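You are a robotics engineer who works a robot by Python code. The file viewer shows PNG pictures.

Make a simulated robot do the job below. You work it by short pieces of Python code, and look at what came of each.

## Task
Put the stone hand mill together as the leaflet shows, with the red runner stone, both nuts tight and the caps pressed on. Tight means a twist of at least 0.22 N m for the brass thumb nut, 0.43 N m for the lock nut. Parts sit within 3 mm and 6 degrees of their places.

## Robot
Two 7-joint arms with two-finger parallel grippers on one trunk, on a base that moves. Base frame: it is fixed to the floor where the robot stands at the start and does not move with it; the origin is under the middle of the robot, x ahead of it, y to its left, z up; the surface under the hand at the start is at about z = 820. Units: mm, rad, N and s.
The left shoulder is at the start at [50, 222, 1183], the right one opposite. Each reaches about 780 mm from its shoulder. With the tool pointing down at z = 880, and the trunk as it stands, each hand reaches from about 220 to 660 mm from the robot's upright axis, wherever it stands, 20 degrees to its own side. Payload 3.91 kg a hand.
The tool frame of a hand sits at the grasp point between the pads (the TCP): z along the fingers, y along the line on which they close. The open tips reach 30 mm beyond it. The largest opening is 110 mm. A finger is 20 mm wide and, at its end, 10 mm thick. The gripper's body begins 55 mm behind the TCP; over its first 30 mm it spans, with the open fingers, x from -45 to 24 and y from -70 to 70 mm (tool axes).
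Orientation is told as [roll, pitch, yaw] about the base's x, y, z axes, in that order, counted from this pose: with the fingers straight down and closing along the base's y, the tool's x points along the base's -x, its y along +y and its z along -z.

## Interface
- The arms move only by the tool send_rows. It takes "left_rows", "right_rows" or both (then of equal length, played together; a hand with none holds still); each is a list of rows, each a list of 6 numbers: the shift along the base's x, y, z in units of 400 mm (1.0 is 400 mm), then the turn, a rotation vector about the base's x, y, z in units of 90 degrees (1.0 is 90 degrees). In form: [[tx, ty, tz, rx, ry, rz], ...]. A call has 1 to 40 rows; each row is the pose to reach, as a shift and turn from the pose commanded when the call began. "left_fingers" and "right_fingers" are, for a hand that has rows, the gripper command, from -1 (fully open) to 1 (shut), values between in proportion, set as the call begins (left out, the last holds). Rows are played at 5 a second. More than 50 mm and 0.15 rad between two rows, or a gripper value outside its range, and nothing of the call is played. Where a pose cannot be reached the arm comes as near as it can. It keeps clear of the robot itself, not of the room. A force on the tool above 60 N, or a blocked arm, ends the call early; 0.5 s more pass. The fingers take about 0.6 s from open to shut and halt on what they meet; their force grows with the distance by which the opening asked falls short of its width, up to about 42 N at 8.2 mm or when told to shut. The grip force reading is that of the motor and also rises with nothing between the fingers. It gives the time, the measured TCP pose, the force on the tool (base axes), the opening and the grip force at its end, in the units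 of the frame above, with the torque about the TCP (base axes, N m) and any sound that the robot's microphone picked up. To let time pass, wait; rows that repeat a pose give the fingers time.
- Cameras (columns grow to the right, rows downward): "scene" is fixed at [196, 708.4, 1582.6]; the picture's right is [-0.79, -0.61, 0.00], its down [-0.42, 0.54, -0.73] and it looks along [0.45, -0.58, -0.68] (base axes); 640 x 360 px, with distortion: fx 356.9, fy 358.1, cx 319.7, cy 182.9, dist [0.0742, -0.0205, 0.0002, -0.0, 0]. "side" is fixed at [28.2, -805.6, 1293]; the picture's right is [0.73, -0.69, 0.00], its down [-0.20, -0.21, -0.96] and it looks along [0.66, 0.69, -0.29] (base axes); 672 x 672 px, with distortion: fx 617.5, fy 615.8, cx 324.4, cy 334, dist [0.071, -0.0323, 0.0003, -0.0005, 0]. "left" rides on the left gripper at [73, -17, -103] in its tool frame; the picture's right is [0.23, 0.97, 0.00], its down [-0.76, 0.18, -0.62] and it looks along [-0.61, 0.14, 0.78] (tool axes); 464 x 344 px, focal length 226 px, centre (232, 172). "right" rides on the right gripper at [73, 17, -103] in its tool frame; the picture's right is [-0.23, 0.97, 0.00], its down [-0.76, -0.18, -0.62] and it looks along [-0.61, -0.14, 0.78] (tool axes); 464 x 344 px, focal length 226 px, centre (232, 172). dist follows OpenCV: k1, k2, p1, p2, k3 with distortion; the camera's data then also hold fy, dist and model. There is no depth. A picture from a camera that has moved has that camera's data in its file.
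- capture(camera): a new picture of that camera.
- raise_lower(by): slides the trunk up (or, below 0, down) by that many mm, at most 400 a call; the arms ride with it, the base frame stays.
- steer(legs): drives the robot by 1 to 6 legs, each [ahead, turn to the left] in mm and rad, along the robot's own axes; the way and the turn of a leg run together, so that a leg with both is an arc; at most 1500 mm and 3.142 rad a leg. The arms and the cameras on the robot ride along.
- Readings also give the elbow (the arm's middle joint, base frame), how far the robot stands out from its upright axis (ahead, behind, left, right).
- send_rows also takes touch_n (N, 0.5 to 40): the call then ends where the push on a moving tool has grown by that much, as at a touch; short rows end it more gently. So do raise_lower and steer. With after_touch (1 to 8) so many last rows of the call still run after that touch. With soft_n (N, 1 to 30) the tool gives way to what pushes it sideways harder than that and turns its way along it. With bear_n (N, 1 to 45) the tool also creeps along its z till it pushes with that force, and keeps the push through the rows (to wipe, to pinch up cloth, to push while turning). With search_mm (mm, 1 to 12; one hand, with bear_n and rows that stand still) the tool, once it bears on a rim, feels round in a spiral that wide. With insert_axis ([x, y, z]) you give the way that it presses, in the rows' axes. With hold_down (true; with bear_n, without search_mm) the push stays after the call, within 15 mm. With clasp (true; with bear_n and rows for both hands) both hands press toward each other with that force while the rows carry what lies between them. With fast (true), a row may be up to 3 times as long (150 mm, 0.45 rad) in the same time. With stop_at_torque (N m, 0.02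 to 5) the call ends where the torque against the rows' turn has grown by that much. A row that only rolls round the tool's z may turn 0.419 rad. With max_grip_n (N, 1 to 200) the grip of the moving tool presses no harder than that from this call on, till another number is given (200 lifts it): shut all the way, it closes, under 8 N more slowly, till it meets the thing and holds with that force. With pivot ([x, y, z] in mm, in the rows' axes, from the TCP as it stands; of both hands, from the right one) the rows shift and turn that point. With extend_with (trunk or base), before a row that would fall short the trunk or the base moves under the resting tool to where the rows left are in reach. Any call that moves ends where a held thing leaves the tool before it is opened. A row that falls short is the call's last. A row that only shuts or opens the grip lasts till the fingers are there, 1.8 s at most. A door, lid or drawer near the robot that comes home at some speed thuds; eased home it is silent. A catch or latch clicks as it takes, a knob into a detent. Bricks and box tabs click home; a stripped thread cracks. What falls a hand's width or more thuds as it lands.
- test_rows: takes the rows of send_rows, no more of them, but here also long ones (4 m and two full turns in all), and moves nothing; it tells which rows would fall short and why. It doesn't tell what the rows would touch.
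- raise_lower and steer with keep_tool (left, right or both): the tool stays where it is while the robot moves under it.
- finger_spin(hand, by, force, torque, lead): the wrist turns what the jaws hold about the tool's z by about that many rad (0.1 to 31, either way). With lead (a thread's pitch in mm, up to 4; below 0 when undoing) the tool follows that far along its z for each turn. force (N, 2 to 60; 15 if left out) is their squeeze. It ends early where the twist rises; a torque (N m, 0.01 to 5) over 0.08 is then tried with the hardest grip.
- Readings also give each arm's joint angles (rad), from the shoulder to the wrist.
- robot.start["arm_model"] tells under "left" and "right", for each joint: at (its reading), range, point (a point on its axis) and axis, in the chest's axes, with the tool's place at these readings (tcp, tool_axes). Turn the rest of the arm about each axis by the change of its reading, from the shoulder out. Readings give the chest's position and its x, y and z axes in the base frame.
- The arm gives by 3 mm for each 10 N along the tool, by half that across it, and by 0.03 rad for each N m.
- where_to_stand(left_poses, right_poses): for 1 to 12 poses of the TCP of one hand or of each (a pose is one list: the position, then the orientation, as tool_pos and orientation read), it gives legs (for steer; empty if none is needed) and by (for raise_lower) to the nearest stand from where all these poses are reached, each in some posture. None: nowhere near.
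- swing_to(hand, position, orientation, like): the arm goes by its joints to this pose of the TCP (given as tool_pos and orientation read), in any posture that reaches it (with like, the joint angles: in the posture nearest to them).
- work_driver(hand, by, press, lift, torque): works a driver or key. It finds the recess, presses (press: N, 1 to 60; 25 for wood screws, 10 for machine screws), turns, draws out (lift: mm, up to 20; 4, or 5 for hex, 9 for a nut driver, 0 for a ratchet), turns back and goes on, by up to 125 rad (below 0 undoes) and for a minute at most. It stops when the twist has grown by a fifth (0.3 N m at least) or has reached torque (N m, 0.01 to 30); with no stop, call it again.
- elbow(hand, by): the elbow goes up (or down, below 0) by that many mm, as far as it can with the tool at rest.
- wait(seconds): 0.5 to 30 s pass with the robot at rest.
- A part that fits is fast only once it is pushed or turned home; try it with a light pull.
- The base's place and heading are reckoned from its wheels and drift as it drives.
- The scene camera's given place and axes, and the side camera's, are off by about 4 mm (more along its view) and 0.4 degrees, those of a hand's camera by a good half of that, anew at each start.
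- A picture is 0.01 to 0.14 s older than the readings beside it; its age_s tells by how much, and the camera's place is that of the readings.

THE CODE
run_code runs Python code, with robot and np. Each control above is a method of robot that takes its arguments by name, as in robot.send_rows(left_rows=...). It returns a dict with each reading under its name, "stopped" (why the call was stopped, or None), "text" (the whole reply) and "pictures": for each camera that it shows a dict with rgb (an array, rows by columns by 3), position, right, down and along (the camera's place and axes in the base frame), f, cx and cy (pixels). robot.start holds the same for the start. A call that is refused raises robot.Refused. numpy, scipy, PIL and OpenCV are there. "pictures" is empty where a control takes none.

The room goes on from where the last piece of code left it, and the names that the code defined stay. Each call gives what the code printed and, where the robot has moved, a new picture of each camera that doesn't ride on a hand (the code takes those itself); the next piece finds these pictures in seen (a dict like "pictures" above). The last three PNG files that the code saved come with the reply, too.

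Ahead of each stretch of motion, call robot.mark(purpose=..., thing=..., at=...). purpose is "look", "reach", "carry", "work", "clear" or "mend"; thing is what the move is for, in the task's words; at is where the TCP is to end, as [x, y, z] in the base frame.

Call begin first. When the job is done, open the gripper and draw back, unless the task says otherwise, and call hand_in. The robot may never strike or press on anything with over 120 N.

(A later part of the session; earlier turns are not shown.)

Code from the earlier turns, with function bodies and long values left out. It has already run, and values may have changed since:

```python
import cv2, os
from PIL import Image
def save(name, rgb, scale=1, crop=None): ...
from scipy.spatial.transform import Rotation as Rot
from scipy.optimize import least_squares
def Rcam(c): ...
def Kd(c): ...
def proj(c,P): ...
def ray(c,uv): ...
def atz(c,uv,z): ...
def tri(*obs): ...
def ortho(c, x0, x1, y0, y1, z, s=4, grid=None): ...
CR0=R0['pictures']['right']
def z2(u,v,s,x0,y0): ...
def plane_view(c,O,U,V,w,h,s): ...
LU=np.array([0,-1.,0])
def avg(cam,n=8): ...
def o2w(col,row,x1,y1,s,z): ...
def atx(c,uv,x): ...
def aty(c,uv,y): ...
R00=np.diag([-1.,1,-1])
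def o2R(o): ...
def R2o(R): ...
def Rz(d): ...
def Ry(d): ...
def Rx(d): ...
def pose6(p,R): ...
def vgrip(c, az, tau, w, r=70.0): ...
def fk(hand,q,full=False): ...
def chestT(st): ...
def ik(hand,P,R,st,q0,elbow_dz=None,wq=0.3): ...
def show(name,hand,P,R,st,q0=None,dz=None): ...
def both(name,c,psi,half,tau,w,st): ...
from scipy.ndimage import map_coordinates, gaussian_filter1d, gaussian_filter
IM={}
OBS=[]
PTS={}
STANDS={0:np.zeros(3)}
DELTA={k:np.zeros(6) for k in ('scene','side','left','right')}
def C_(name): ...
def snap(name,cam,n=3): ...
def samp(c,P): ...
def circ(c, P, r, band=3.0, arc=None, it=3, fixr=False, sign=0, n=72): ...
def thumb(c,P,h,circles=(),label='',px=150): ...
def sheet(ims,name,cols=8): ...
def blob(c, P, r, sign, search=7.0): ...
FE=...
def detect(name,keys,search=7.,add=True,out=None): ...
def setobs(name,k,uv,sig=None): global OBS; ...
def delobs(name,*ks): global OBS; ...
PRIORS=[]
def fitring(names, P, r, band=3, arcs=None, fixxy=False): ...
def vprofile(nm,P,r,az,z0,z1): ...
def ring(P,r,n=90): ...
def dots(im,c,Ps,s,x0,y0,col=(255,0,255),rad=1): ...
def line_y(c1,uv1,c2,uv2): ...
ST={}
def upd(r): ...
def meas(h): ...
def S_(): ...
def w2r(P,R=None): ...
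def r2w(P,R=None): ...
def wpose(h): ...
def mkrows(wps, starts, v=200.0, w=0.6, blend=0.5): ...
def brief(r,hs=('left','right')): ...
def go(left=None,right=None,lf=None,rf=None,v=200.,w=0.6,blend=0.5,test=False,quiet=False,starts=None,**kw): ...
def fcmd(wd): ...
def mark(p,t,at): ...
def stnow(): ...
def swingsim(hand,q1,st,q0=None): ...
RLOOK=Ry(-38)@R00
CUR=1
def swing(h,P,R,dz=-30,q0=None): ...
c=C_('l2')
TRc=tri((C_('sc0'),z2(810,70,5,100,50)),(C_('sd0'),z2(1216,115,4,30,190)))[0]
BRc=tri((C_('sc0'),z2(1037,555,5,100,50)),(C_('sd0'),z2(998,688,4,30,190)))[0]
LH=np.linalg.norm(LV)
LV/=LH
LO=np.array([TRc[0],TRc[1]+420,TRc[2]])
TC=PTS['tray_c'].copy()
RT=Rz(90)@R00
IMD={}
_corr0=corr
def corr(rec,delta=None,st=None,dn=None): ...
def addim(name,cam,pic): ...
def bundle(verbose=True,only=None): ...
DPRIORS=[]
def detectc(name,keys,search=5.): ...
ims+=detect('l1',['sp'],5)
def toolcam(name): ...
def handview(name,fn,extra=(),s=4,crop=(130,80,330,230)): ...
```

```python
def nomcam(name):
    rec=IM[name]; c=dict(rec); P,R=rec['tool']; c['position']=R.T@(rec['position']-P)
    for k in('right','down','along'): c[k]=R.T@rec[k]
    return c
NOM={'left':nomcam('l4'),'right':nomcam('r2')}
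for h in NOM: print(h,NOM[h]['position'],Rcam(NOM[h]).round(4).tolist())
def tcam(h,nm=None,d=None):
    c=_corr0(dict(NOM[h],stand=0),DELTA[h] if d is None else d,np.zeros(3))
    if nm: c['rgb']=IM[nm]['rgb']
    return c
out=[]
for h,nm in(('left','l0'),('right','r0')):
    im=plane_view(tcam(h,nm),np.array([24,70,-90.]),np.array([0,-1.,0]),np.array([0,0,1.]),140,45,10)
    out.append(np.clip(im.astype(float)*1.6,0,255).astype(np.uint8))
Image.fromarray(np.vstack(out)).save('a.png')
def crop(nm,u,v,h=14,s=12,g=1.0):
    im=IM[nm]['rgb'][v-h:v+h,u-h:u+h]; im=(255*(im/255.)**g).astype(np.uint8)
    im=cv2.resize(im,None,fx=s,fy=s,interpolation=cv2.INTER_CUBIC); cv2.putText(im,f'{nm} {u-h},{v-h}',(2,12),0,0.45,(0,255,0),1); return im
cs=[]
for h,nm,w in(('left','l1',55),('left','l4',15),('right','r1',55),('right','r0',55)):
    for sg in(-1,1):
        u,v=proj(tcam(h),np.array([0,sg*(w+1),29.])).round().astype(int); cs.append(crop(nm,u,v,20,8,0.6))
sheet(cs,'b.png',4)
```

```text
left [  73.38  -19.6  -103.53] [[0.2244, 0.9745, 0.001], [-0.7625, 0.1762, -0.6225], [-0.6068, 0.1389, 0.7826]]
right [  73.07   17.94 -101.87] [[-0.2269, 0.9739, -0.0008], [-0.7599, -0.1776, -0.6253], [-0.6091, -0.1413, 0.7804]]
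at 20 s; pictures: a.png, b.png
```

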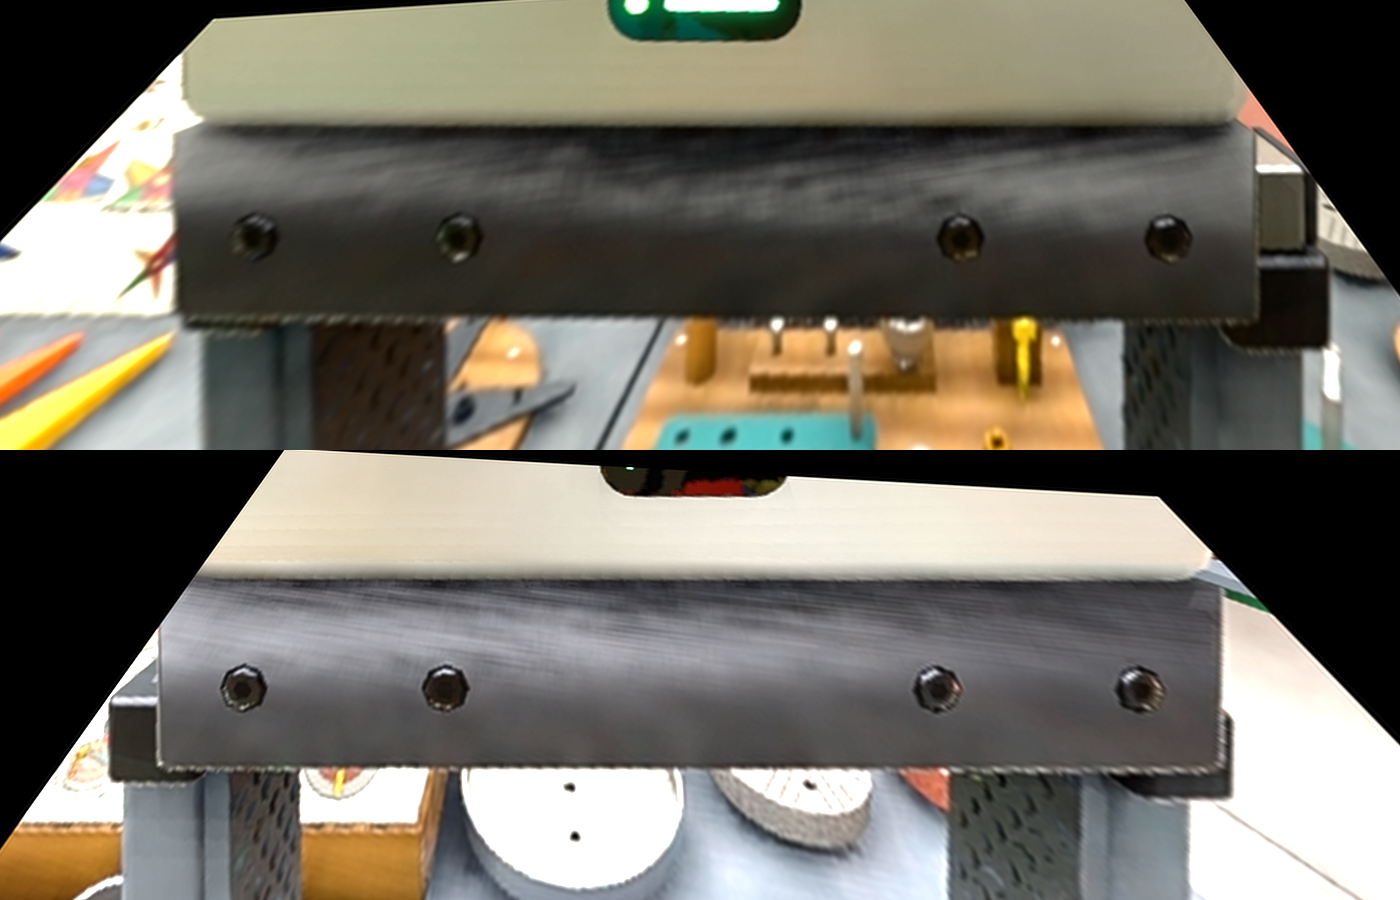

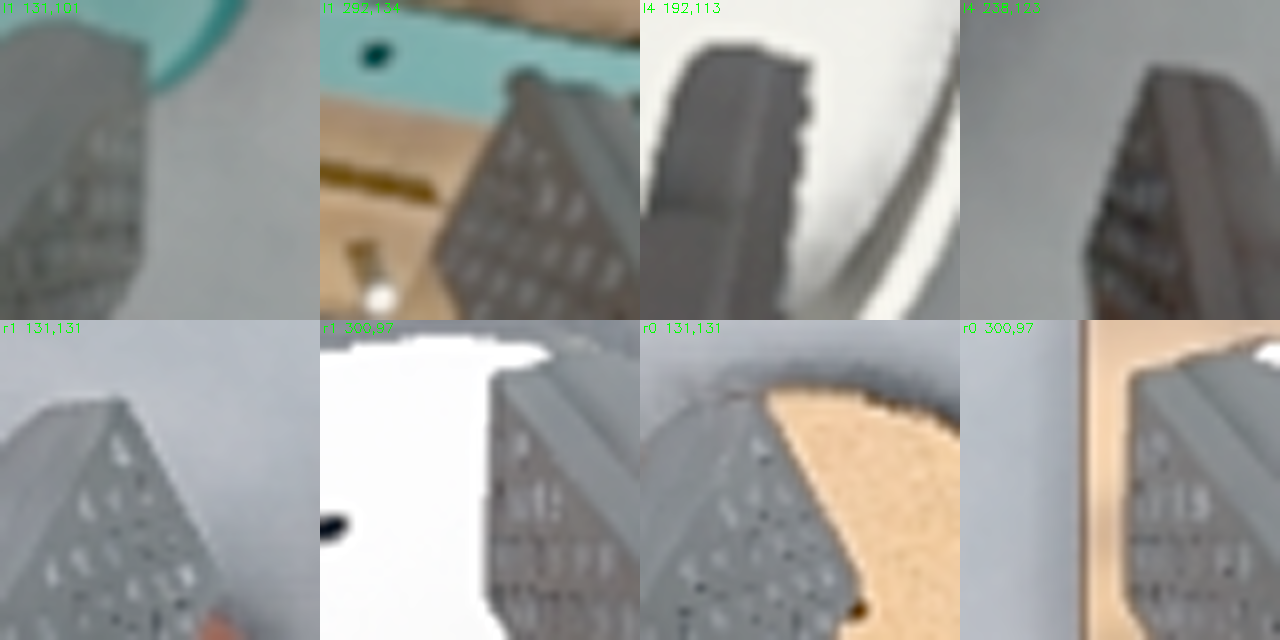

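```python
print(IM['l4']['position'],ST['left_tool_pos'],ST['left_orientation'])
for i in range(3):
    r=robot.capture(camera='left'); print(r['text'],r['taken'],r['pictures']['left']['position'],r['pictures']['left']['along'])
r=upd(robot.wait(seconds=0.5)); brief(r); print(r['left_tool_pos'],r['left_orientation'])
for h in('left','right'):
    p=robot.capture(camera=h)['pictures'][h]; P,R=meas(h); print(h,p['position'],R.T@(p['position']-P),(R.T@p['along']).round(4).tolist())
    c,Rc=np.array(ST['chest position']),np.array(ST['chest axes']).T; print('fk',Rc@fk(h,ST[h+'_joint angles'])[0]+c,P)
```

```text
[ 748.9 -129.2 1017.5] [728.7, -56.5, 913.6] [0.0, 0.005, 1.579]
taken  [ 748.9 -129.2 1017.5] [-0.14  0.6  -0.79]
taken  [ 748.9 -129.2 1017.5] [-0.14  0.6  -0.79]
taken  [ 748.9 -129.2 1017.5] [-0.14  0.6  -0.79]
left: W[724.28 -57.72 913.9 ] rpy[-0.11  0.29 90.41] F[0.0, 0.1, -0.9] T[-0.01, 0.0, -0.01] open 30.1 gf 0.0 q[ 1.24  0.15 -1.2   0.96  1.12 -1.63  2.32] el[ 503.  123. 1096.]
right: W[ 694.32 -321.19  978.8 ] rpy[  0.17  -9.91 125.31] F[0.1, -0.3, 0.8] T[0.0, -0.02, 0.01] open 110.1 gf 0.1 q[ 1.47  0.6  -1.46  1.23  1.65 -1.6  -1.57] el[ 473. -493. 1160.]
  | left_mean force: [0.16, 0.12, -0.28]
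  | right_mean force: [0.03, -0.05, -0.15]
t 20.7 base [169.8, -124.2, -0.01] chest [168.7, -119.0, 1182.7]
[728.5, -56.2, 913.9] [-0.002, 0.005, 1.579]
left [ 748.7 -128.9 1017.7] [  73.38  -19.81 -103.39] [-0.6069, 0.1402, 0.7823]
fk [729.42 -56.86 912.63] [728.5 -56.2 913.9]
right [ 736.1 -402.9 1066.8] [  72.95   18.04 -102.03] [-0.6082, -0.1421, 0.7809]
fk [ 698.09 -318.74  976.64] [ 698.8 -319.7  978.8]
at 21 s; pictures: scene, side
```

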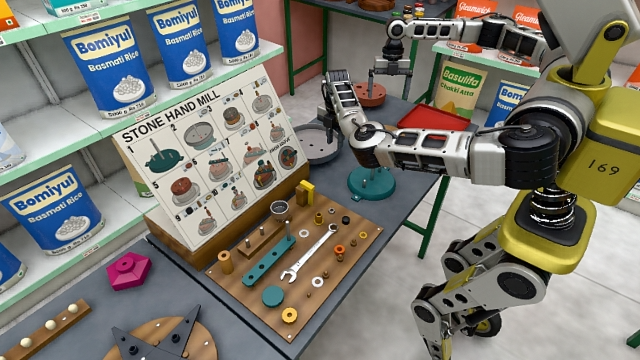

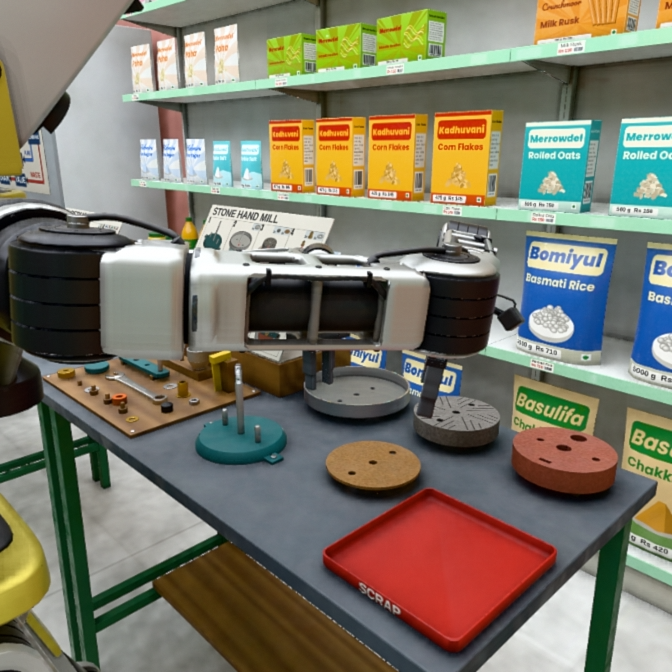

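```python
IM['l0']['tool']=(np.array(robot.start['left_tool_pos']),o2R(robot.start['left_orientation'])); IM['r0']['tool']=(np.array(robot.start['right_tool_pos']),o2R(robot.start['right_orientation']))
IM['l1']['tool']=(np.array([456.0,163.3,1201.6]),o2R([-0.002,0.001,-0.013])); IM['r1']['tool']=(np.array([620.6,-157.1,1152.9]),o2R([0.001,-0.001,-0.013]))
def back(P,rpy,s):
    Q=Rz(s[2]); o=np.array([568,-37,0.]); return Q.T@(np.array(P)-o-[s[0],s[1],0])+o,Q.T@o2R(np.radians(rpy))
IM['l2']['tool']=back([688.98,207.84,1121.4],[-0.17,-38.27,-0.02],(-3.83,-0.95,-0.189)); IM['l3']['tool']=back([723.52,107.76,1119.8],[0.52,-37.87,-0.23],(-4.24,-0.75,-0.177))
for n in('l0','l1','l2','l3','l4','r0','r1','r2'):
    c=nomcam(n); nom=np.array([73,-17 if n[0]=='l' else 17,-103]); print(n,c['position'],'base-frame off',IM[n]['tool'][1]@(c['position']-nom),Rcam(c).round(4).tolist())
```

```text
l0 [  71.68  -16.57 -103.02] base-frame off [1.32 0.43 0.02] [[0.2271, 0.9739, 0.0015], [-0.7616, 0.1785, -0.623], [-0.607, 0.1404, 0.7822]]
l1 [  70.88  -18.23 -103.39] base-frame off [ 2.11 -1.26  0.39] [[0.2297, 0.9733, -0.0003], [-0.7608, 0.1793, -0.6237], [-0.607, 0.1435, 0.7816]]
l2 [  71.93  -17.65 -101.15] base-frame off [ 1.99 -0.65 -0.79] [[0.2279, 0.9737, -0.002], [-0.7616, 0.177, -0.6234], [-0.6066, 0.1436, 0.7819]]
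l3 [  72.33  -17.89 -101.64] base-frame off [ 1.36 -0.88 -0.67] [[0.226, 0.9741, 0.0013], [-0.7616, 0.1775, -0.6233], [-0.6074, 0.1399, 0.782]]
l4 [  73.38  -19.6  -103.53] base-frame off [ 2.61 -0.36  0.54] [[0.2244, 0.9745, 0.001], [-0.7625, 0.1762, -0.6225], [-0.6068, 0.1389, 0.7826]]
r0 [  73.6    17.   -102.77] base-frame off [-0.6   0.   -0.23] [[-0.2264, 0.974, 0.0002], [-0.7632, -0.1773, -0.6214], [-0.6052, -0.1409, 0.7835]]
r1 [  72.31   16.26 -103.06] base-frame off [ 0.68 -0.75  0.06] [[-0.2252, 0.9743, 0.0004], [-0.7624, -0.1759, -0.6228], [-0.6067, -0.1405, 0.7824]]
r2 [  73.07   17.94 -101.87] base-frame off [-0.84 -0.45 -1.12] [[-0.2269, 0.9739, -0.0008], [-0.7599, -0.1776, -0.6253], [-0.6091, -0.1413, 0.7804]]
at 21 s; pictures: none, as the robot has not moved
```

```python
def mknom(s):
    c=dict(position=np.array([73,-17.*s,-103]),right=np.array([0.2264*s,0.974,0]),down=np.array([-0.762,0.1772*s,-0.623]),along=np.array([-0.607,0.141*s,0.782]),f=225.7,cx=232.,cy=172.,cam='left' if s>0 else 'right',stand=0)
    c['right'],c['down'],c['along']=Rcam(c); return c
GO=[]
for h,pts in(('left',[(254,238),(459,238),(960,238),(1167,238)]),('right',[(243,238),(445,238),(938,239),(1141,239)])):
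    for i,(a,b) in enumerate(pts): GO.append((h,'s',i,proj(tcam(h),np.array([24,70-a/10,-90+b/10])),0.4))
for h,w,sg,sx,o,p in [('left',109.9,-1,1,(131,101),(146,46)),('left',109.9,-1,-1,(131,101),(143,255)),('left',109.9,1,-1,(292,134),(115,262)),('left',30.1,-1,1,(192,113),(170,64)),('left',30.1,1,1,(238,123),(190,66)),('left',30.1,1,-1,(238,123),(125,255)),
   ('right',110.1,-1,1,(131,131),(122,80)),('right',110.1,-1,-1,(131,131),(220,270)),('right',110.1,1,1,(300,97),(173,55)),('right',110.1,1,-1,(300,97),(167,275))]:
    GO.append((h,'f',(w,sg,sx),np.array(z2(p[0],p[1],8,*o)),0.6))
NOM={'left':mknom(1),'right':mknom(-1)}
G0=np.array([24,-66,45,25,10,1.5,29.5]); GS=np.array([1.5,5,5,5,0.7,1.5,1.0])
def gres(D,G):
    r=[]; cs={h:tcam(h,d=D[h]) for h in NOM}
    for h,t,i,uv,sg in GO:
        P=np.array([G[0],[G[2],G[3],-G[3],-G[2]][i],G[1]]) if t=='s' else np.array([i[2]*G[4],i[1]*(i[0]/2+G[5]),G[6]])
        r.append((proj(cs[h],P)-uv)/sg)
    return np.concatenate(r+[(G-G0)/GS])
def gfit(D):
    return least_squares(lambda G:gres(D,G),G0,max_nfev=4,method='lm')
sg6=np.array([1.7,1.7,2.7,.003,.003,.003])
s=least_squares(lambda x:np.r_[gres({'left':x[:6],'right':x[6:12]},x[12:]),x[:6]/sg6,x[6:12]/sg6],np.r_[np.zeros(12),G0])
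print(s.cost,s.x[:3],np.degrees(s.x[3:6]),s.x[6:9],np.degrees(s.x[9:12]),s.x[12:]); print(s.fun[:36].round(1))
# gripper features as a gaussian prior on both mounts (G marginalised)
s2=least_squares(lambda x:np.r_[gres({'left':x[:6],'right':x[6:12]},x[12:])],s.x,max_nfev=1); J=s2.jac; f0=s2.fun; xl=s.x.copy()
Jg=J[:,12:]; Pn=np.eye(len(J))-Jg@np.linalg.pinv(Jg); JD=Pn@J[:,:12]; fD=Pn@f0
DPRIORS[:]=[lambda D:fD+JD@(np.r_[D['left'],D['right']]-xl[:12])]
for n in IM:
    if IM[n]['cam'] in NOM: IM[n]['given']={k:np.array(IM[n][k]) for k in('position','right','down','along')}
def setsrc(rec,a):
    P,R=rec['tool']; N=NOM[rec['cam']]
    rec['position']=(1-a)*rec['given']['position']+a*(P+R@N['position'])
    for k in('right','down','along'): rec[k]=(1-a)*rec['given'][k]+a*(R@N[k])
for a in(1,0.5,0):
    for n in IM:
        if IM[n]['cam'] in NOM: setsrc(IM[n],a)
    s=bundle(a!=0.5); print('SRC',a,'cost',s.cost,tcam('left')['position'],tcam('right')['position'])
```

```text
10.226897941179189 [-1.19 -0.72 -1.88] [-0.09  0.03  0.23] [ 0.23 -0.55  3.15] [0.05 0.06 0.08] [ 23.63 -65.22  45.67  25.06   9.58   1.21  29.06]
[ 0.1  0.2  0.   0.1 -0.1 -0.   0.1 -0.1 -0.  -0.4 -0.2 -0.4  0.   0.4  0.1  0.3 -0.3  0.2  0.1  1.7 -0.8 -2.4  0.  -0.4  0.4  0.1  0.1 -0.  -0.4  0.3 -0.2
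 -1.4  0.   0.   0.6  1.3]
scene [-0.39  0.14  5.18] [ 0.08 -0.17 -0.04]
side [0.44 0.76 0.49] [-0.12 -0.17 -0.19]
left [-1.26 -0.51 -2.12] [0.12 0.02 0.34]
right [ 0.16 -0.33  2.9 ] [0.26 0.01 0.13]
stand 1 [-3.08 -1.48] -0.114
sc0 33 rms 0.13   []
sd0 27 rms 0.17   []
r0 16 rms 0.17 [-0.12 -0.12 -0.18] [-0.03  0.06 -0.03] []
l0 16 rms 0.13 [ 0.05  0.01 -0.03] [-0.01  0.    0.04] []
l1 20 rms 0.16 [-0.03  0.39  0.07] [ 0.09 -0.05  0.05] []
r1 11 rms 0.18 [-0.2   0.11 -0.11] [0.02 0.02 0.05] []
r2 8 rms 0.21 [0.39 0.26 0.62] [ 0.05 -0.09  0.02] []
l4 7 rms 0.13 [-0.22 -0.27 -0.11] [-0.03  0.06 -0.04] []
SRC 1 cost 43.16926251123328 [  74.39  -18.62 -104.34] [  71.45   16.8  -100.53]
SRC 0.5 cost 33.42391337963805 [  74.42  -18.52 -103.6 ] [ 71.53  16.79 -99.75]
scene [-0.09  0.07  5.83] [ 0.1  -0.16 -0.06]
side [0.19 1.07 0.77] [-0.1  -0.19 -0.22]
left [-1.03 -0.97 -1.63] [0.06 0.05 0.24]
right [ 0.14 -0.93  3.39] [0.33 0.07 0.06]
stand 1 [-4.2  -1.16] -0.066
sc0 33 rms 0.13   []
sd0 27 rms 0.16   []
r0 16 rms 0.17 [ 0.04  0.28 -0.04] [ 0.06  0.01 -0.03] []
l0 16 rms 0.12 [ 0.08 -0.08 -0.13] [-0.03 -0.    0.04] []
l1 20 rms 0.16 [0.04 0.22 0.05] [ 0.05  0.01 -0.03] []
r1 11 rms 0.12 [-0.04  0.09 -0.01] [ 0.02  0.   -0.  ] []
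r2 8 rms 0.20 [-0.37 -0.03  0.01] [-0.02  0.03  0.05] []
l4 7 rms 0.14 [ 0.9  -0.24  0.27] [-0.01 -0.05 -0.02] []
SRC 0 cost 37.546126290417696 [  74.49  -18.41 -103.67] [ 71.62  16.82 -99.77]
at 21 s; pictures: none, as the robot has not moved
```

```python
_addim=addim
def addim(name,cam,pic):
    r=_addim(name,cam,pic)
    if cam in NOM: r['given']={k:np.array(r[k]) for k in('position','right','down','along')}; setsrc(r,0.5)
    return r
import inspect
for n in IM:
    if IM[n]['cam'] in NOM: setsrc(IM[n],0.5)
bundle(False)
def truetool(name):
    c=C_(name); t=tcam(IM[name]['cam']); R=Rcam(c).T@Rcam(t); return c['position']-R@t['position'],R
def toolcam(name): return tcam(IM[name]['cam'],name)
def pp(P,R): return f'{np.round(P,2)} rpy {np.degrees(R2o(R)).round(2)}'
print(pp(*truetool('l4')),'|',pp(*r2w(*IM['l4']['tool'])),PTS['tray_c'],PTS['tray_n'],PTS['tray_f'])
def hold(h,n=1,**kw):
    a={h+'_rows':[[0.]*6]*n}; r=upd(robot.send_rows(**a,**kw)); brief(r,[h]); return r
def grip(h,wd=0,**kw): return hold(h,1,**{h+'_fingers':fcmd(wd)},**kw)
def rel(h,d,rot=(0,0,0),**kw):
    P,R=wpose(h); return go(**{h:[(P+np.array(d,float),Rot.from_rotvec(np.radians(rot)).as_matrix()@R)]},**kw)
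def tstart(name): return {IM[name]['cam']:w2r(*truetool(name))}
TC=PTS['tray_c'].copy()
mark('reach','flour tray',(TC[0]-98.5,TC[1],873.5))
go(left=[((TC[0]-98.5,TC[1],TC[2]+33),RT)],v=70,starts=tstart('l4'))
grip('left',0)
snap('l5','left')
mark('carry','flour tray',(568.8,61.5,1005))
rel('left',(0,0,22),v=40)
snap('l6','left'); snap('sd6','side')
save('a.png',np.rot90(IM['l6']['rgb'],2).copy(),2); save('b.png',IM['sd6']['rgb'],6,(270,320,430,440))
```

```text
[726.57 -58.47 913.57] rpy [-0.02  0.33 90.31] | [725.3  -58.05 913.6 ] rpy [ 0.    0.29 90.4 ] [824.24 -57.26 839.2 ] [779.22 -57.23 839.22] [869.15 -57.25 839.22]
left: W[723.5  -55.45 873.1 ] rpy[-0.52 -0.11 90.28] F[-0.5, 0.1, -0.9] T[-0.02, 0.02, -0.02] open 30.1 gf 0.0 q[ 1.18  0.13 -1.22  0.91  1.08 -1.55  2.3 ] el[ 500.  119. 1076.]
  | left joints allow a turn about the tool's z of: [5.236, -0.698]
t 22.1 base [169.8, -124.2, -0.01] chest [168.7, -119.0, 1182.7]
left: W[723.5  -55.55 873.1 ] rpy[-0.17 -0.17 89.99] F[0.9, 0.3, 0.7] T[0.0, 0.02, -0.07] open 3.0 gf 41.6 q[ 1.18  0.13 -1.22  0.9   1.08 -1.55  2.29] el[ 500.  119. 1076.]
  | left_mean force: [0.23, -0.37, -0.11]
  | right_mean force: [-0.07, 0.23, -0.07]
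  | left joints allow a turn about the tool's z of: [5.236, -0.698]
t 22.8 base [169.8, -124.2, -0.01] chest [168.7, -119.1, 1182.7]
left: W[723.6  -58.05 894.6 ] rpy[-0.11 -0.34 90.05] F[0.4, -0.4, -3.1] T[0.02, 0.34, 0.01] open 3.0 gf 42.7 q[ 1.21  0.14 -1.2   0.94  1.09 -1.6   2.31] el[ 501.  124. 1085.]
  | left joints allow a turn about the tool's z of: [5.236, -0.698]
t 24.5 base [169.8, -124.2, -0.01] chest [168.9, -119.0, 1182.7]
at 24 s; pictures: scene, side, a.png, b.png
```

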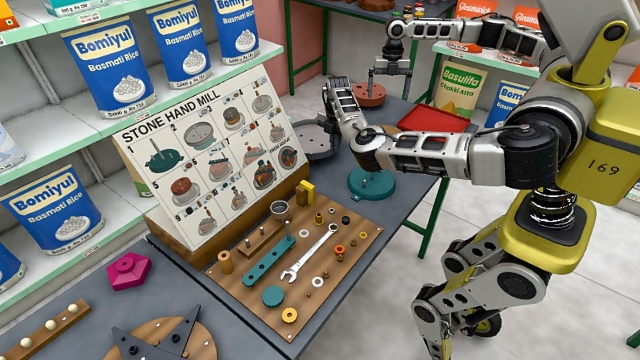

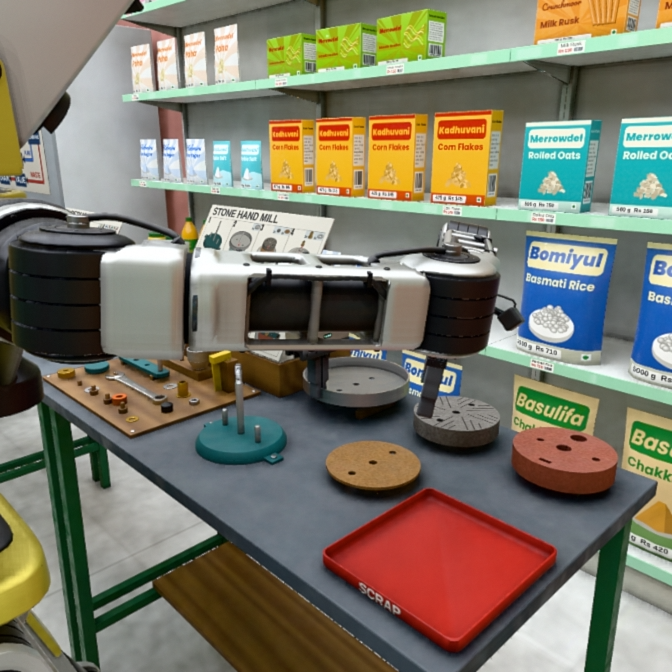

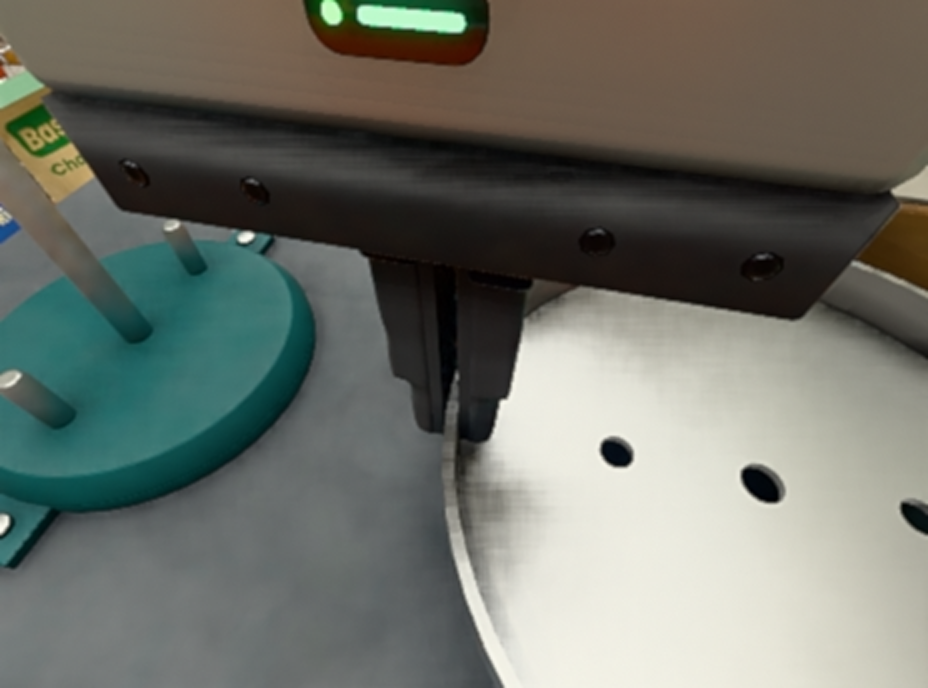

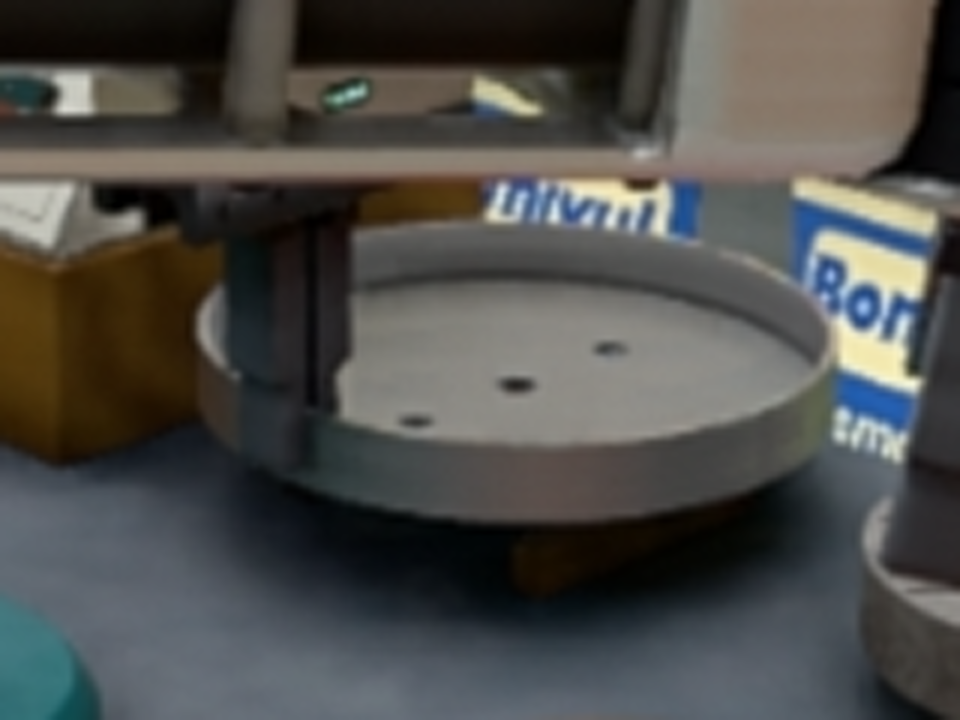

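```python
def edges(c,Pw,Tw,band,sign=0):
    # search along the image normal of the curve points Pw (tangents Tw); returns found uv, normals, ok
    uv=proj(c,Pw); t=proj(c,Pw+0.05*Tw)-uv; t/=np.linalg.norm(t,axis=1,keepdims=True); n=np.c_[t[:,1],-t[:,0]]
    ss=np.linspace(-band,band,int(band*8)+1); Q=uv[:,None]+n[:,None]*ss[None,:,None]
    if '_f' not in c:
        from scipy.ndimage import spline_filter
        c['_f']=[spline_filter(c['rgb'][...,k].astype(np.float32),3) for k in range(3)]
    S=np.stack([map_coordinates(c['_f'][k],[Q[...,1],Q[...,0]],order=3,mode='nearest',prefilter=False) for k in range(3)],-1)
    G=np.gradient(gaussian_filter1d(S,1.2,axis=1),axis=1)
    g=np.linalg.norm(G,axis=-1) if sign==0 else np.maximum(sign*G.sum(-1),0)
    g=g*np.exp(-0.25*(ss/band)**2)[None]
    j=g.argmax(1); i=np.arange(len(uv)); H,W=c['rgb'].shape[:2]
    ok=(j>0)&(j<len(ss)-1)&(uv[:,0]>2)&(uv[:,0]<W-3)&(uv[:,1]>2)&(uv[:,1]<H-3)&(g[i,j]>0.8); jj=np.clip(j,1,len(ss)-2)
    den=g[i,jj-1]-2*g[i,jj]+g[i,jj+1]; off=np.where(den<0,0.5*(g[i,jj-1]-g[i,jj+1])/np.where(den<0,den,-1),0)
    return uv+n*(ss[jj]+off*(ss[1]-ss[0]))[:,None],n,ok
def gripmask(c,name):
    # True where the hand's own body or fingers hide the picture
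    rec=IM[name]; H,W=rec['rgb'].shape[:2]; m=np.zeros((H,W),np.uint8)
    if rec['cam'] not in NOM: return m
    t=tcam(rec['cam']); w=rec['open']/2
    def poly(Ps): cv2.fillConvexPoly(m,cv2.convexHull(np.clip(proj(t,np.array(Ps,float)),-3000,3000).round().astype(np.int32)),1)
    poly([(x,y,z) for x in(24,-20) for y in(-56,56) for z in(-56,-115)])
    for s in(-1,1):
        poly([(x,s*(w+d),z) for x in(-10.5,10.5) for d in(0.5,11.5) for z in(30,10)]); poly([(x,s*(w+d),z) for x in(-11,11) for d,z in((0.5,13),(16,13),(0.5,-58),(22,-58))])
    return cv2.dilate(m,np.ones((3,3),np.uint8))
def cpts(circles):
    P=[];T=[];I=[]
    for i,cc in enumerate(circles):
        ctr,r=np.array(cc[0],float),cc[1]; arcs=cc[2] if len(cc)>2 and cc[2] is not None else [(0,360)]
        if np.ndim(arcs)==1: arcs=[arcs]
        for a,b in arcs:
            th=np.radians(np.linspace(a,b,max(8,int((b-a)/360*min(120,max(36,r*2)))),endpoint=False))
            P.append(ctr+r*np.c_[np.cos(th),np.sin(th),0*th]); T.append(np.c_[-np.sin(th),np.cos(th),0*th]); I+= [i]*len(th)
    return np.vstack(P),np.vstack(T),np.array(I)
def fitpose(views,P,R=np.eye(3),free=(0,1,2,3,4,5),bands=(4,2.5,1.5,1.5),sig=(5,5,5,.05,.05,.05),freer=False,out=None,s=3,pad=25):
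    # views: [(image name, circles in body frame (centre, r, arcs, sign), use gripper mask)]
    P0=np.array(P,float); R0=np.array(R); x=np.zeros(6); free=list(free); V=[]
    for v in views:
        c=C_(v[0]) if isinstance(v[0],str) else v[0]; B,T,I=cpts(v[1]); sg=np.array([(cc[3] if len(cc)>3 else 0) for cc in v[1]])[I]
        V.append(dict(c=c,B=B,T=T,I=I,sg=sg,m=gripmask(c,v[0]) if isinstance(v[0],str) and (len(v)<3 or v[2]) else np.zeros(c['rgb'].shape[:2],np.uint8),N=np.c_[T[:,1],-T[:,0],0*T[:,0]],rad=[cc[1] for cc in v[1]]))
    nr=[len(v[1]) for v in views]; dr=np.zeros(sum(nr)); offs=np.r_[0,np.cumsum(nr)]
    def pose(x): return P0+x[:3],Rot.from_rotvec(x[3:]).as_matrix()@R0
    for b in bands:
        p,r=pose(x)
        for k,v in enumerate(V):
            Pw=p+(v['B']+v['N']*dr[offs[k]+v['I']][:,None])@r.T; v['uv']=np.zeros((len(Pw),2)); v['n']=np.zeros((len(Pw),2)); v['ok']=np.zeros(len(Pw),bool)
            for sgn in set(v['sg']):
                ii=v['sg']==sgn; v['uv'][ii],v['n'][ii],v['ok'][ii]=edges(v['c'],Pw[ii],v['T'][ii]@r.T,b,-sgn)
            H,W=v['m'].shape; q=np.clip(proj(v['c'],Pw).round().astype(int),0,[W-1,H-1]); v['ok']&=v['m'][q[:,1],q[:,0]]==0
        def f(y):
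            xx=x.copy(); xx[free]=y[:len(free)]; p,r=pose(xx); d=y[len(free):] if freer else dr
            return np.concatenate([(((proj(v['c'],p+(v['B']+v['N']*d[offs[k]+v['I']][:,None])@r.T)-v['uv'])*v['n']).sum(1))[v['ok']]/0.3 for k,v in enumerate(V)]+[xx/np.array(sig),d/0.7])
        so=least_squares(f,np.r_[x[free],dr] if freer else x[free],loss='cauchy',f_scale=1.,x_scale='jac'); x[free]=so.x[:len(free)]
        if freer: dr=so.x[len(free):]
    p,r=pose(x); nn=sum(v['ok'].sum() for v in V); med=np.median(np.abs(so.fun[:nn]))*0.3
    if out is not None:
        ims=[]
        for k,v in enumerate(V):
            Pw=p+(v['B']+v['N']*dr[offs[k]+v['I']][:,None])@r.T; uv=proj(v['c'],Pw); H,W=v['m'].shape; u=uv[v['ok']] if v['ok'].any() else uv
            x0,y0=np.maximum(u.min(0)-pad,0).astype(int); x1,y1=np.minimum(u.max(0)+pad,[W,H]).astype(int); ss=min(650/(y1-y0),750/(x1-x0))
            im=cv2.resize(v['c']['rgb'][y0:y1,x0:x1],None,fx=ss,fy=ss,interpolation=cv2.INTER_CUBIC); dots(im,v['c'],Pw[v['ok']],ss,x0,y0,(255,0,255),1.3)
            if v['c'].get('cam') in NOM: im=np.rot90(im,2)
            ims.append(cv2.copyMakeBorder(np.ascontiguousarray(im),0,652-im.shape[0],0,4,cv2.BORDER_CONSTANT))
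        Image.fromarray(np.hstack(ims)).save(out)
    print('fit',p.round(2),'rot',np.degrees(Rot.from_matrix(r).as_euler('xyz')).round(2),'n',nn,'med %.2f'%med,('radii '+str((np.concatenate([v['rad'] for v in V])+dr).round(2))) if freer else '')
    return p,r
ims=detectc('l6',['dL','dR','tL'],4)+detectc('l5',['dL'],4); delobs('l5','dL'); sheet(ims,'b.png',4); bundle(only=['l6'])
HOLES=[((0,0,0),6.3),((45,0,0),5.3),((-45,0,0),5.3)]
tp,tr=fitpose([('l6',HOLES+[((0,0,21),100,(185,260)),((0,0,21),97,(185,260))]),('sd6',HOLES+[((0,0,21),100,(-100,60)),((0,0,-3),100,(195,290))])],TC+[0,-1,21],out='a.png')
Pt,Rt=truetool('l6'); print(pp(Pt,Rt)); HP,HR=Rt.T@(tp-Pt),Rt.T@tr; print(HP)
```

```text
scene [-0.17  0.37  6.23] [ 0.1  -0.15 -0.03]
side [0.84 1.46 1.71] [-0.1  -0.15 -0.19]
left [-1.13 -1.09 -1.05] [0.09 0.05 0.3 ]
right [ 0.14 -0.99  3.94] [0.29 0.04 0.1 ]
stand 1 [-3.41 -1.22] -0.067
l6 3 rms 0.21 [-0.15  0.05  0.5 ] [-0.    0.03  0.01] []
fit [822.42 -56.77 860.3 ] rot [0.2  0.65 0.54] n 305 med 0.18 
[724.4  -57.19 894.01] rpy [-0.15 -0.33 90.16]
[  0.04 -97.93  33.98]
at 24 s; pictures: b.png, a.png
```

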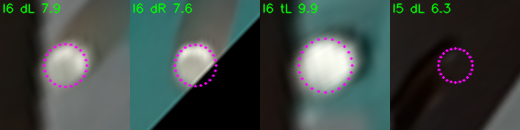

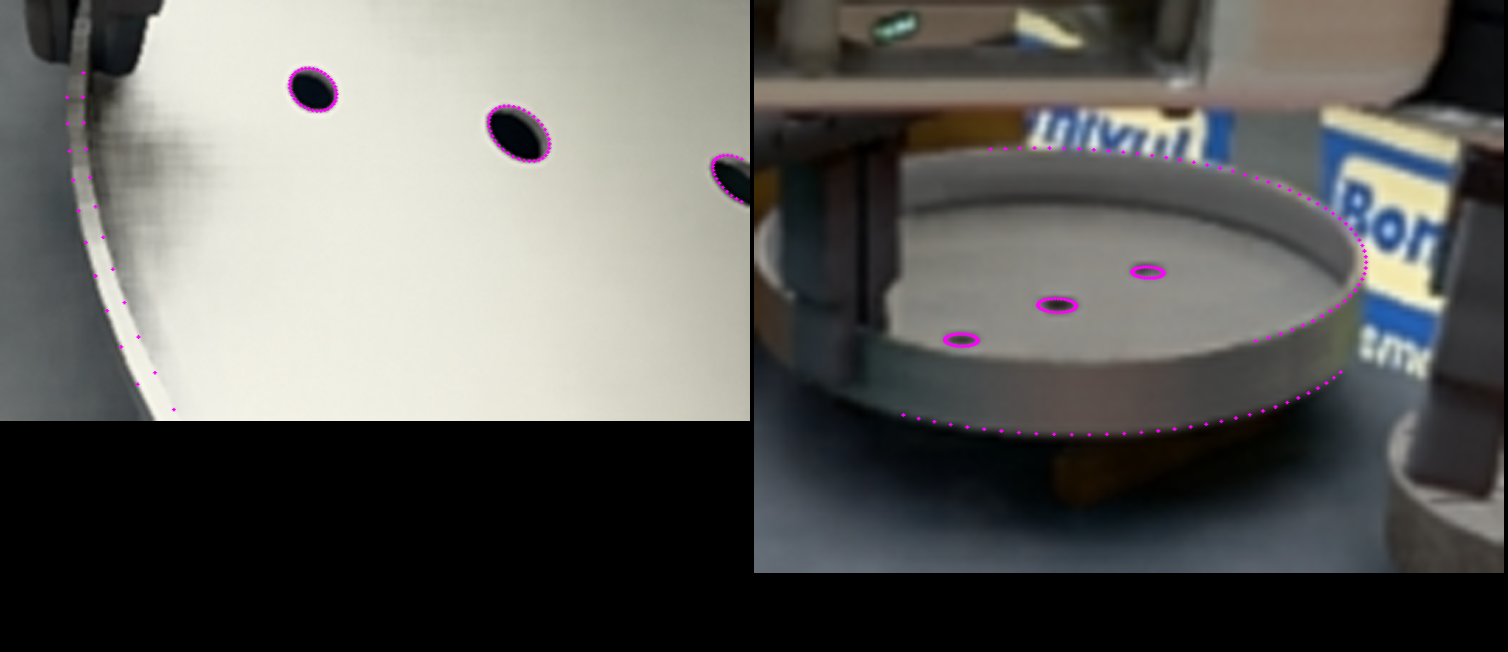

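```python
delobs('l6','dR'); bundle(False)
tp,tr=fitpose([('l6',HOLES+[((0,0,21),100,(185,260)),((0,0,21),97,(185,260))]),('sd6',HOLES+[((0,0,21),100,(-100,60)),((0,0,-3),100,(195,290))])],tp,tr)
Pt,Rt=truetool('l6'); HP,HR=Rt.T@(tp-Pt),Rt.T@tr
def millxy(): return 0.5*(PTS['sp'][:2]+0.5*(PTS['dL'][:2]+PTS['dR'][:2]))
def millyaw(): d=PTS['dL']-PTS['dR']; return np.degrees(np.arctan2(d[1],d[0]))-90
M=millxy(); ZS=PTS['sp'][2]; print(M,millyaw(),ZS,PTS['dL'],PTS['dR'])
def tl(Po,Ro,*v):
    R=Ro@HR.T; return (np.array(Po,float)-R@HP,R)+v
Rf=Rz(-90+millyaw())
go(left=[tl((810,-57,950),Rz(-5)),tl((700,-50,990),Rz(-45)),tl((M[0],M[1],992),Rf),tl((M[0],M[1],ZS+10),Rf,50)],v=160,w=0.6,starts=tstart('l6'))
snap('l7','left'); snap('sd7','side'); snap('sc7','scene')
save('a.png',np.rot90(IM['l7']['rgb'],2).copy(),2); save('b.png',IM['sd7']['rgb'],6,(150,310,330,480))
```

```text
fit [822.67 -57.2  860.4 ] rot [0.11 0.51 0.46] n 305 med 0.16 
[569.22 -36.99] -0.0536177392259134 958.2405459240575 [569.24   8.1  865.32] [569.16 -81.85 865.32]
left: W[ 570.5    62.13 1000.6 ] rpy[-0.63 -0.17 -0.13] F[-0.1, -0.6, -4.7] T[0.36, 0.02, 0.0] open 3.0 gf 42.5 q[ 1.31  0.84 -1.23  1.98  1.47 -1.76  1.11] el[ 432.  309. 1133.]
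  | left joints allow a turn about the tool's z of: [4.014, -1.92]
t 29.6 base [169.8, -124.2, -0.01] chest [168.9, -119.0, 1182.7]
at 30 s; pictures: scene, side, a.png, b.png
```

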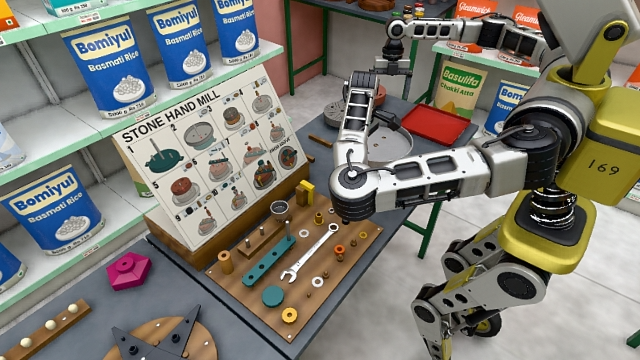

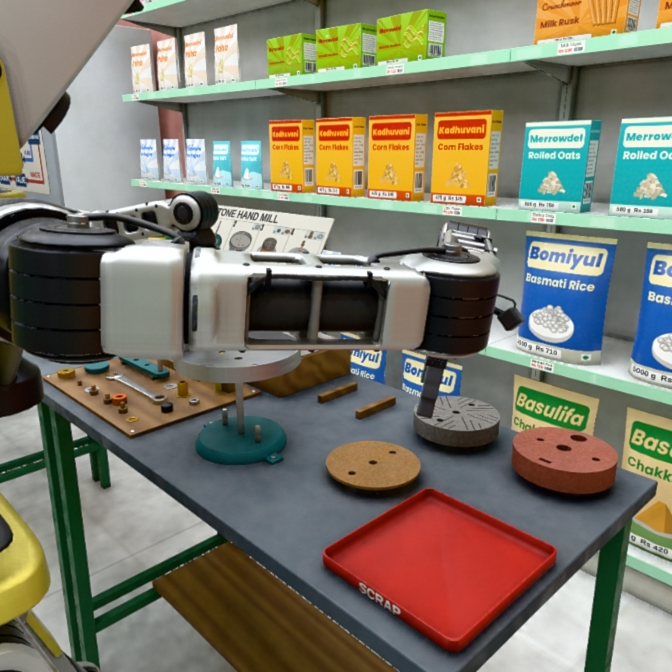

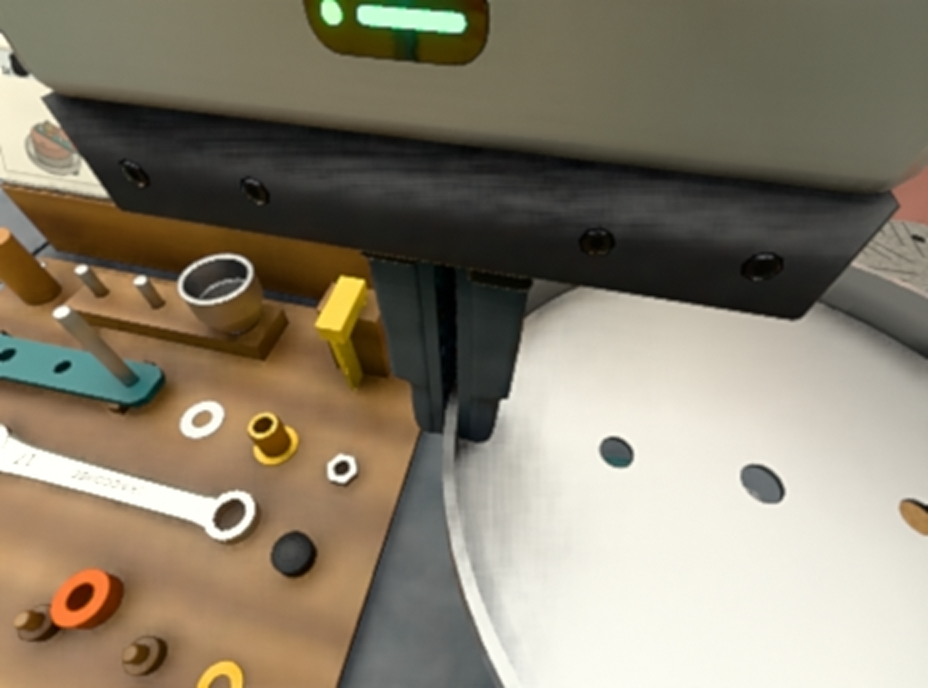

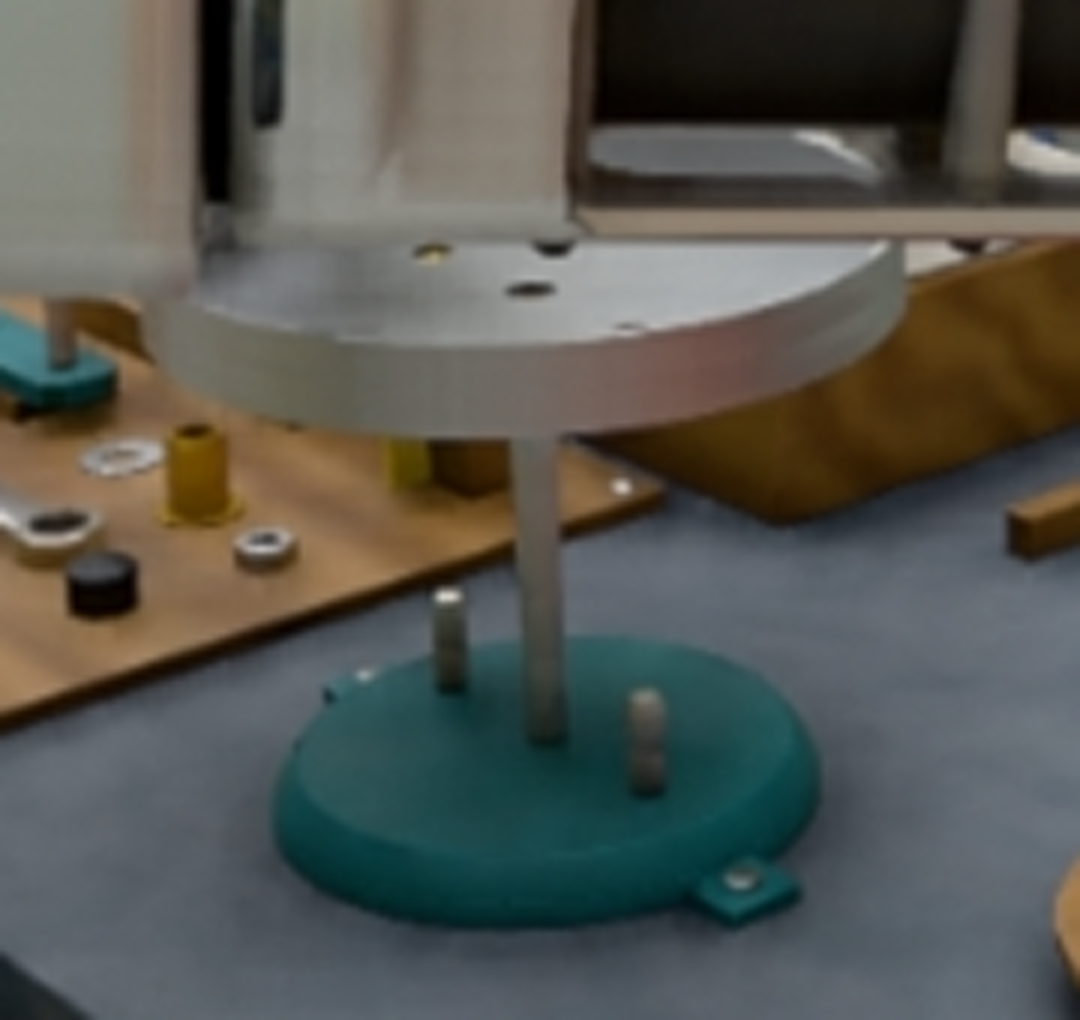

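```python
ims=detectc('l7',['wA','bush','nut','orange','post','ck2','ck0'],4); sheet(ims,'b.png',7); bundle(only=['l7'])
Pt,Rt=truetool('l7'); print(pp(Pt,Rt),'pred',Pt+Rt@HP)
tp,tr=fitpose([('l7',HOLES+[((0,0,21),100,(185,260)),((0,0,21),97,(185,260))]),('sd7',HOLES[:1]+[((0,0,21),100,(-70,40)),((0,0,-3),100,(-70,40))])],Pt+Rt@HP,Rt@HR,out='a.png')
M=millxy(); print(M,PTS['sp'],tp[:2]-M)
```

```text
scene [-0.32  0.46  5.63] [ 0.09 -0.16 -0.02]
side [0.57 1.14 1.34] [-0.09 -0.16 -0.18]
left [-1.2  -1.13 -1.44] [0.09 0.02 0.3 ]
right [ 0.18 -1.04  3.59] [0.31 0.05 0.1 ]
stand 1 [-3.58 -1.15] -0.057
l7 7 rms 0.11 [ 0.18 -0.04 -0.21] [-0.   -0.05  0.  ] []
[ 571.19   62.67 1001.31] rpy [-0.58 -0.2  -0.12] pred [571.06 -35.68 968.23]
fit [571.01 -35.63 967.94] rot [ -0.07   0.23 -89.71] n 221 med 0.15 
[569.08 -37.06] [569.09 -37.17 958.4 ] [1.93 1.43]
at 30 s; pictures: b.png, a.png
```

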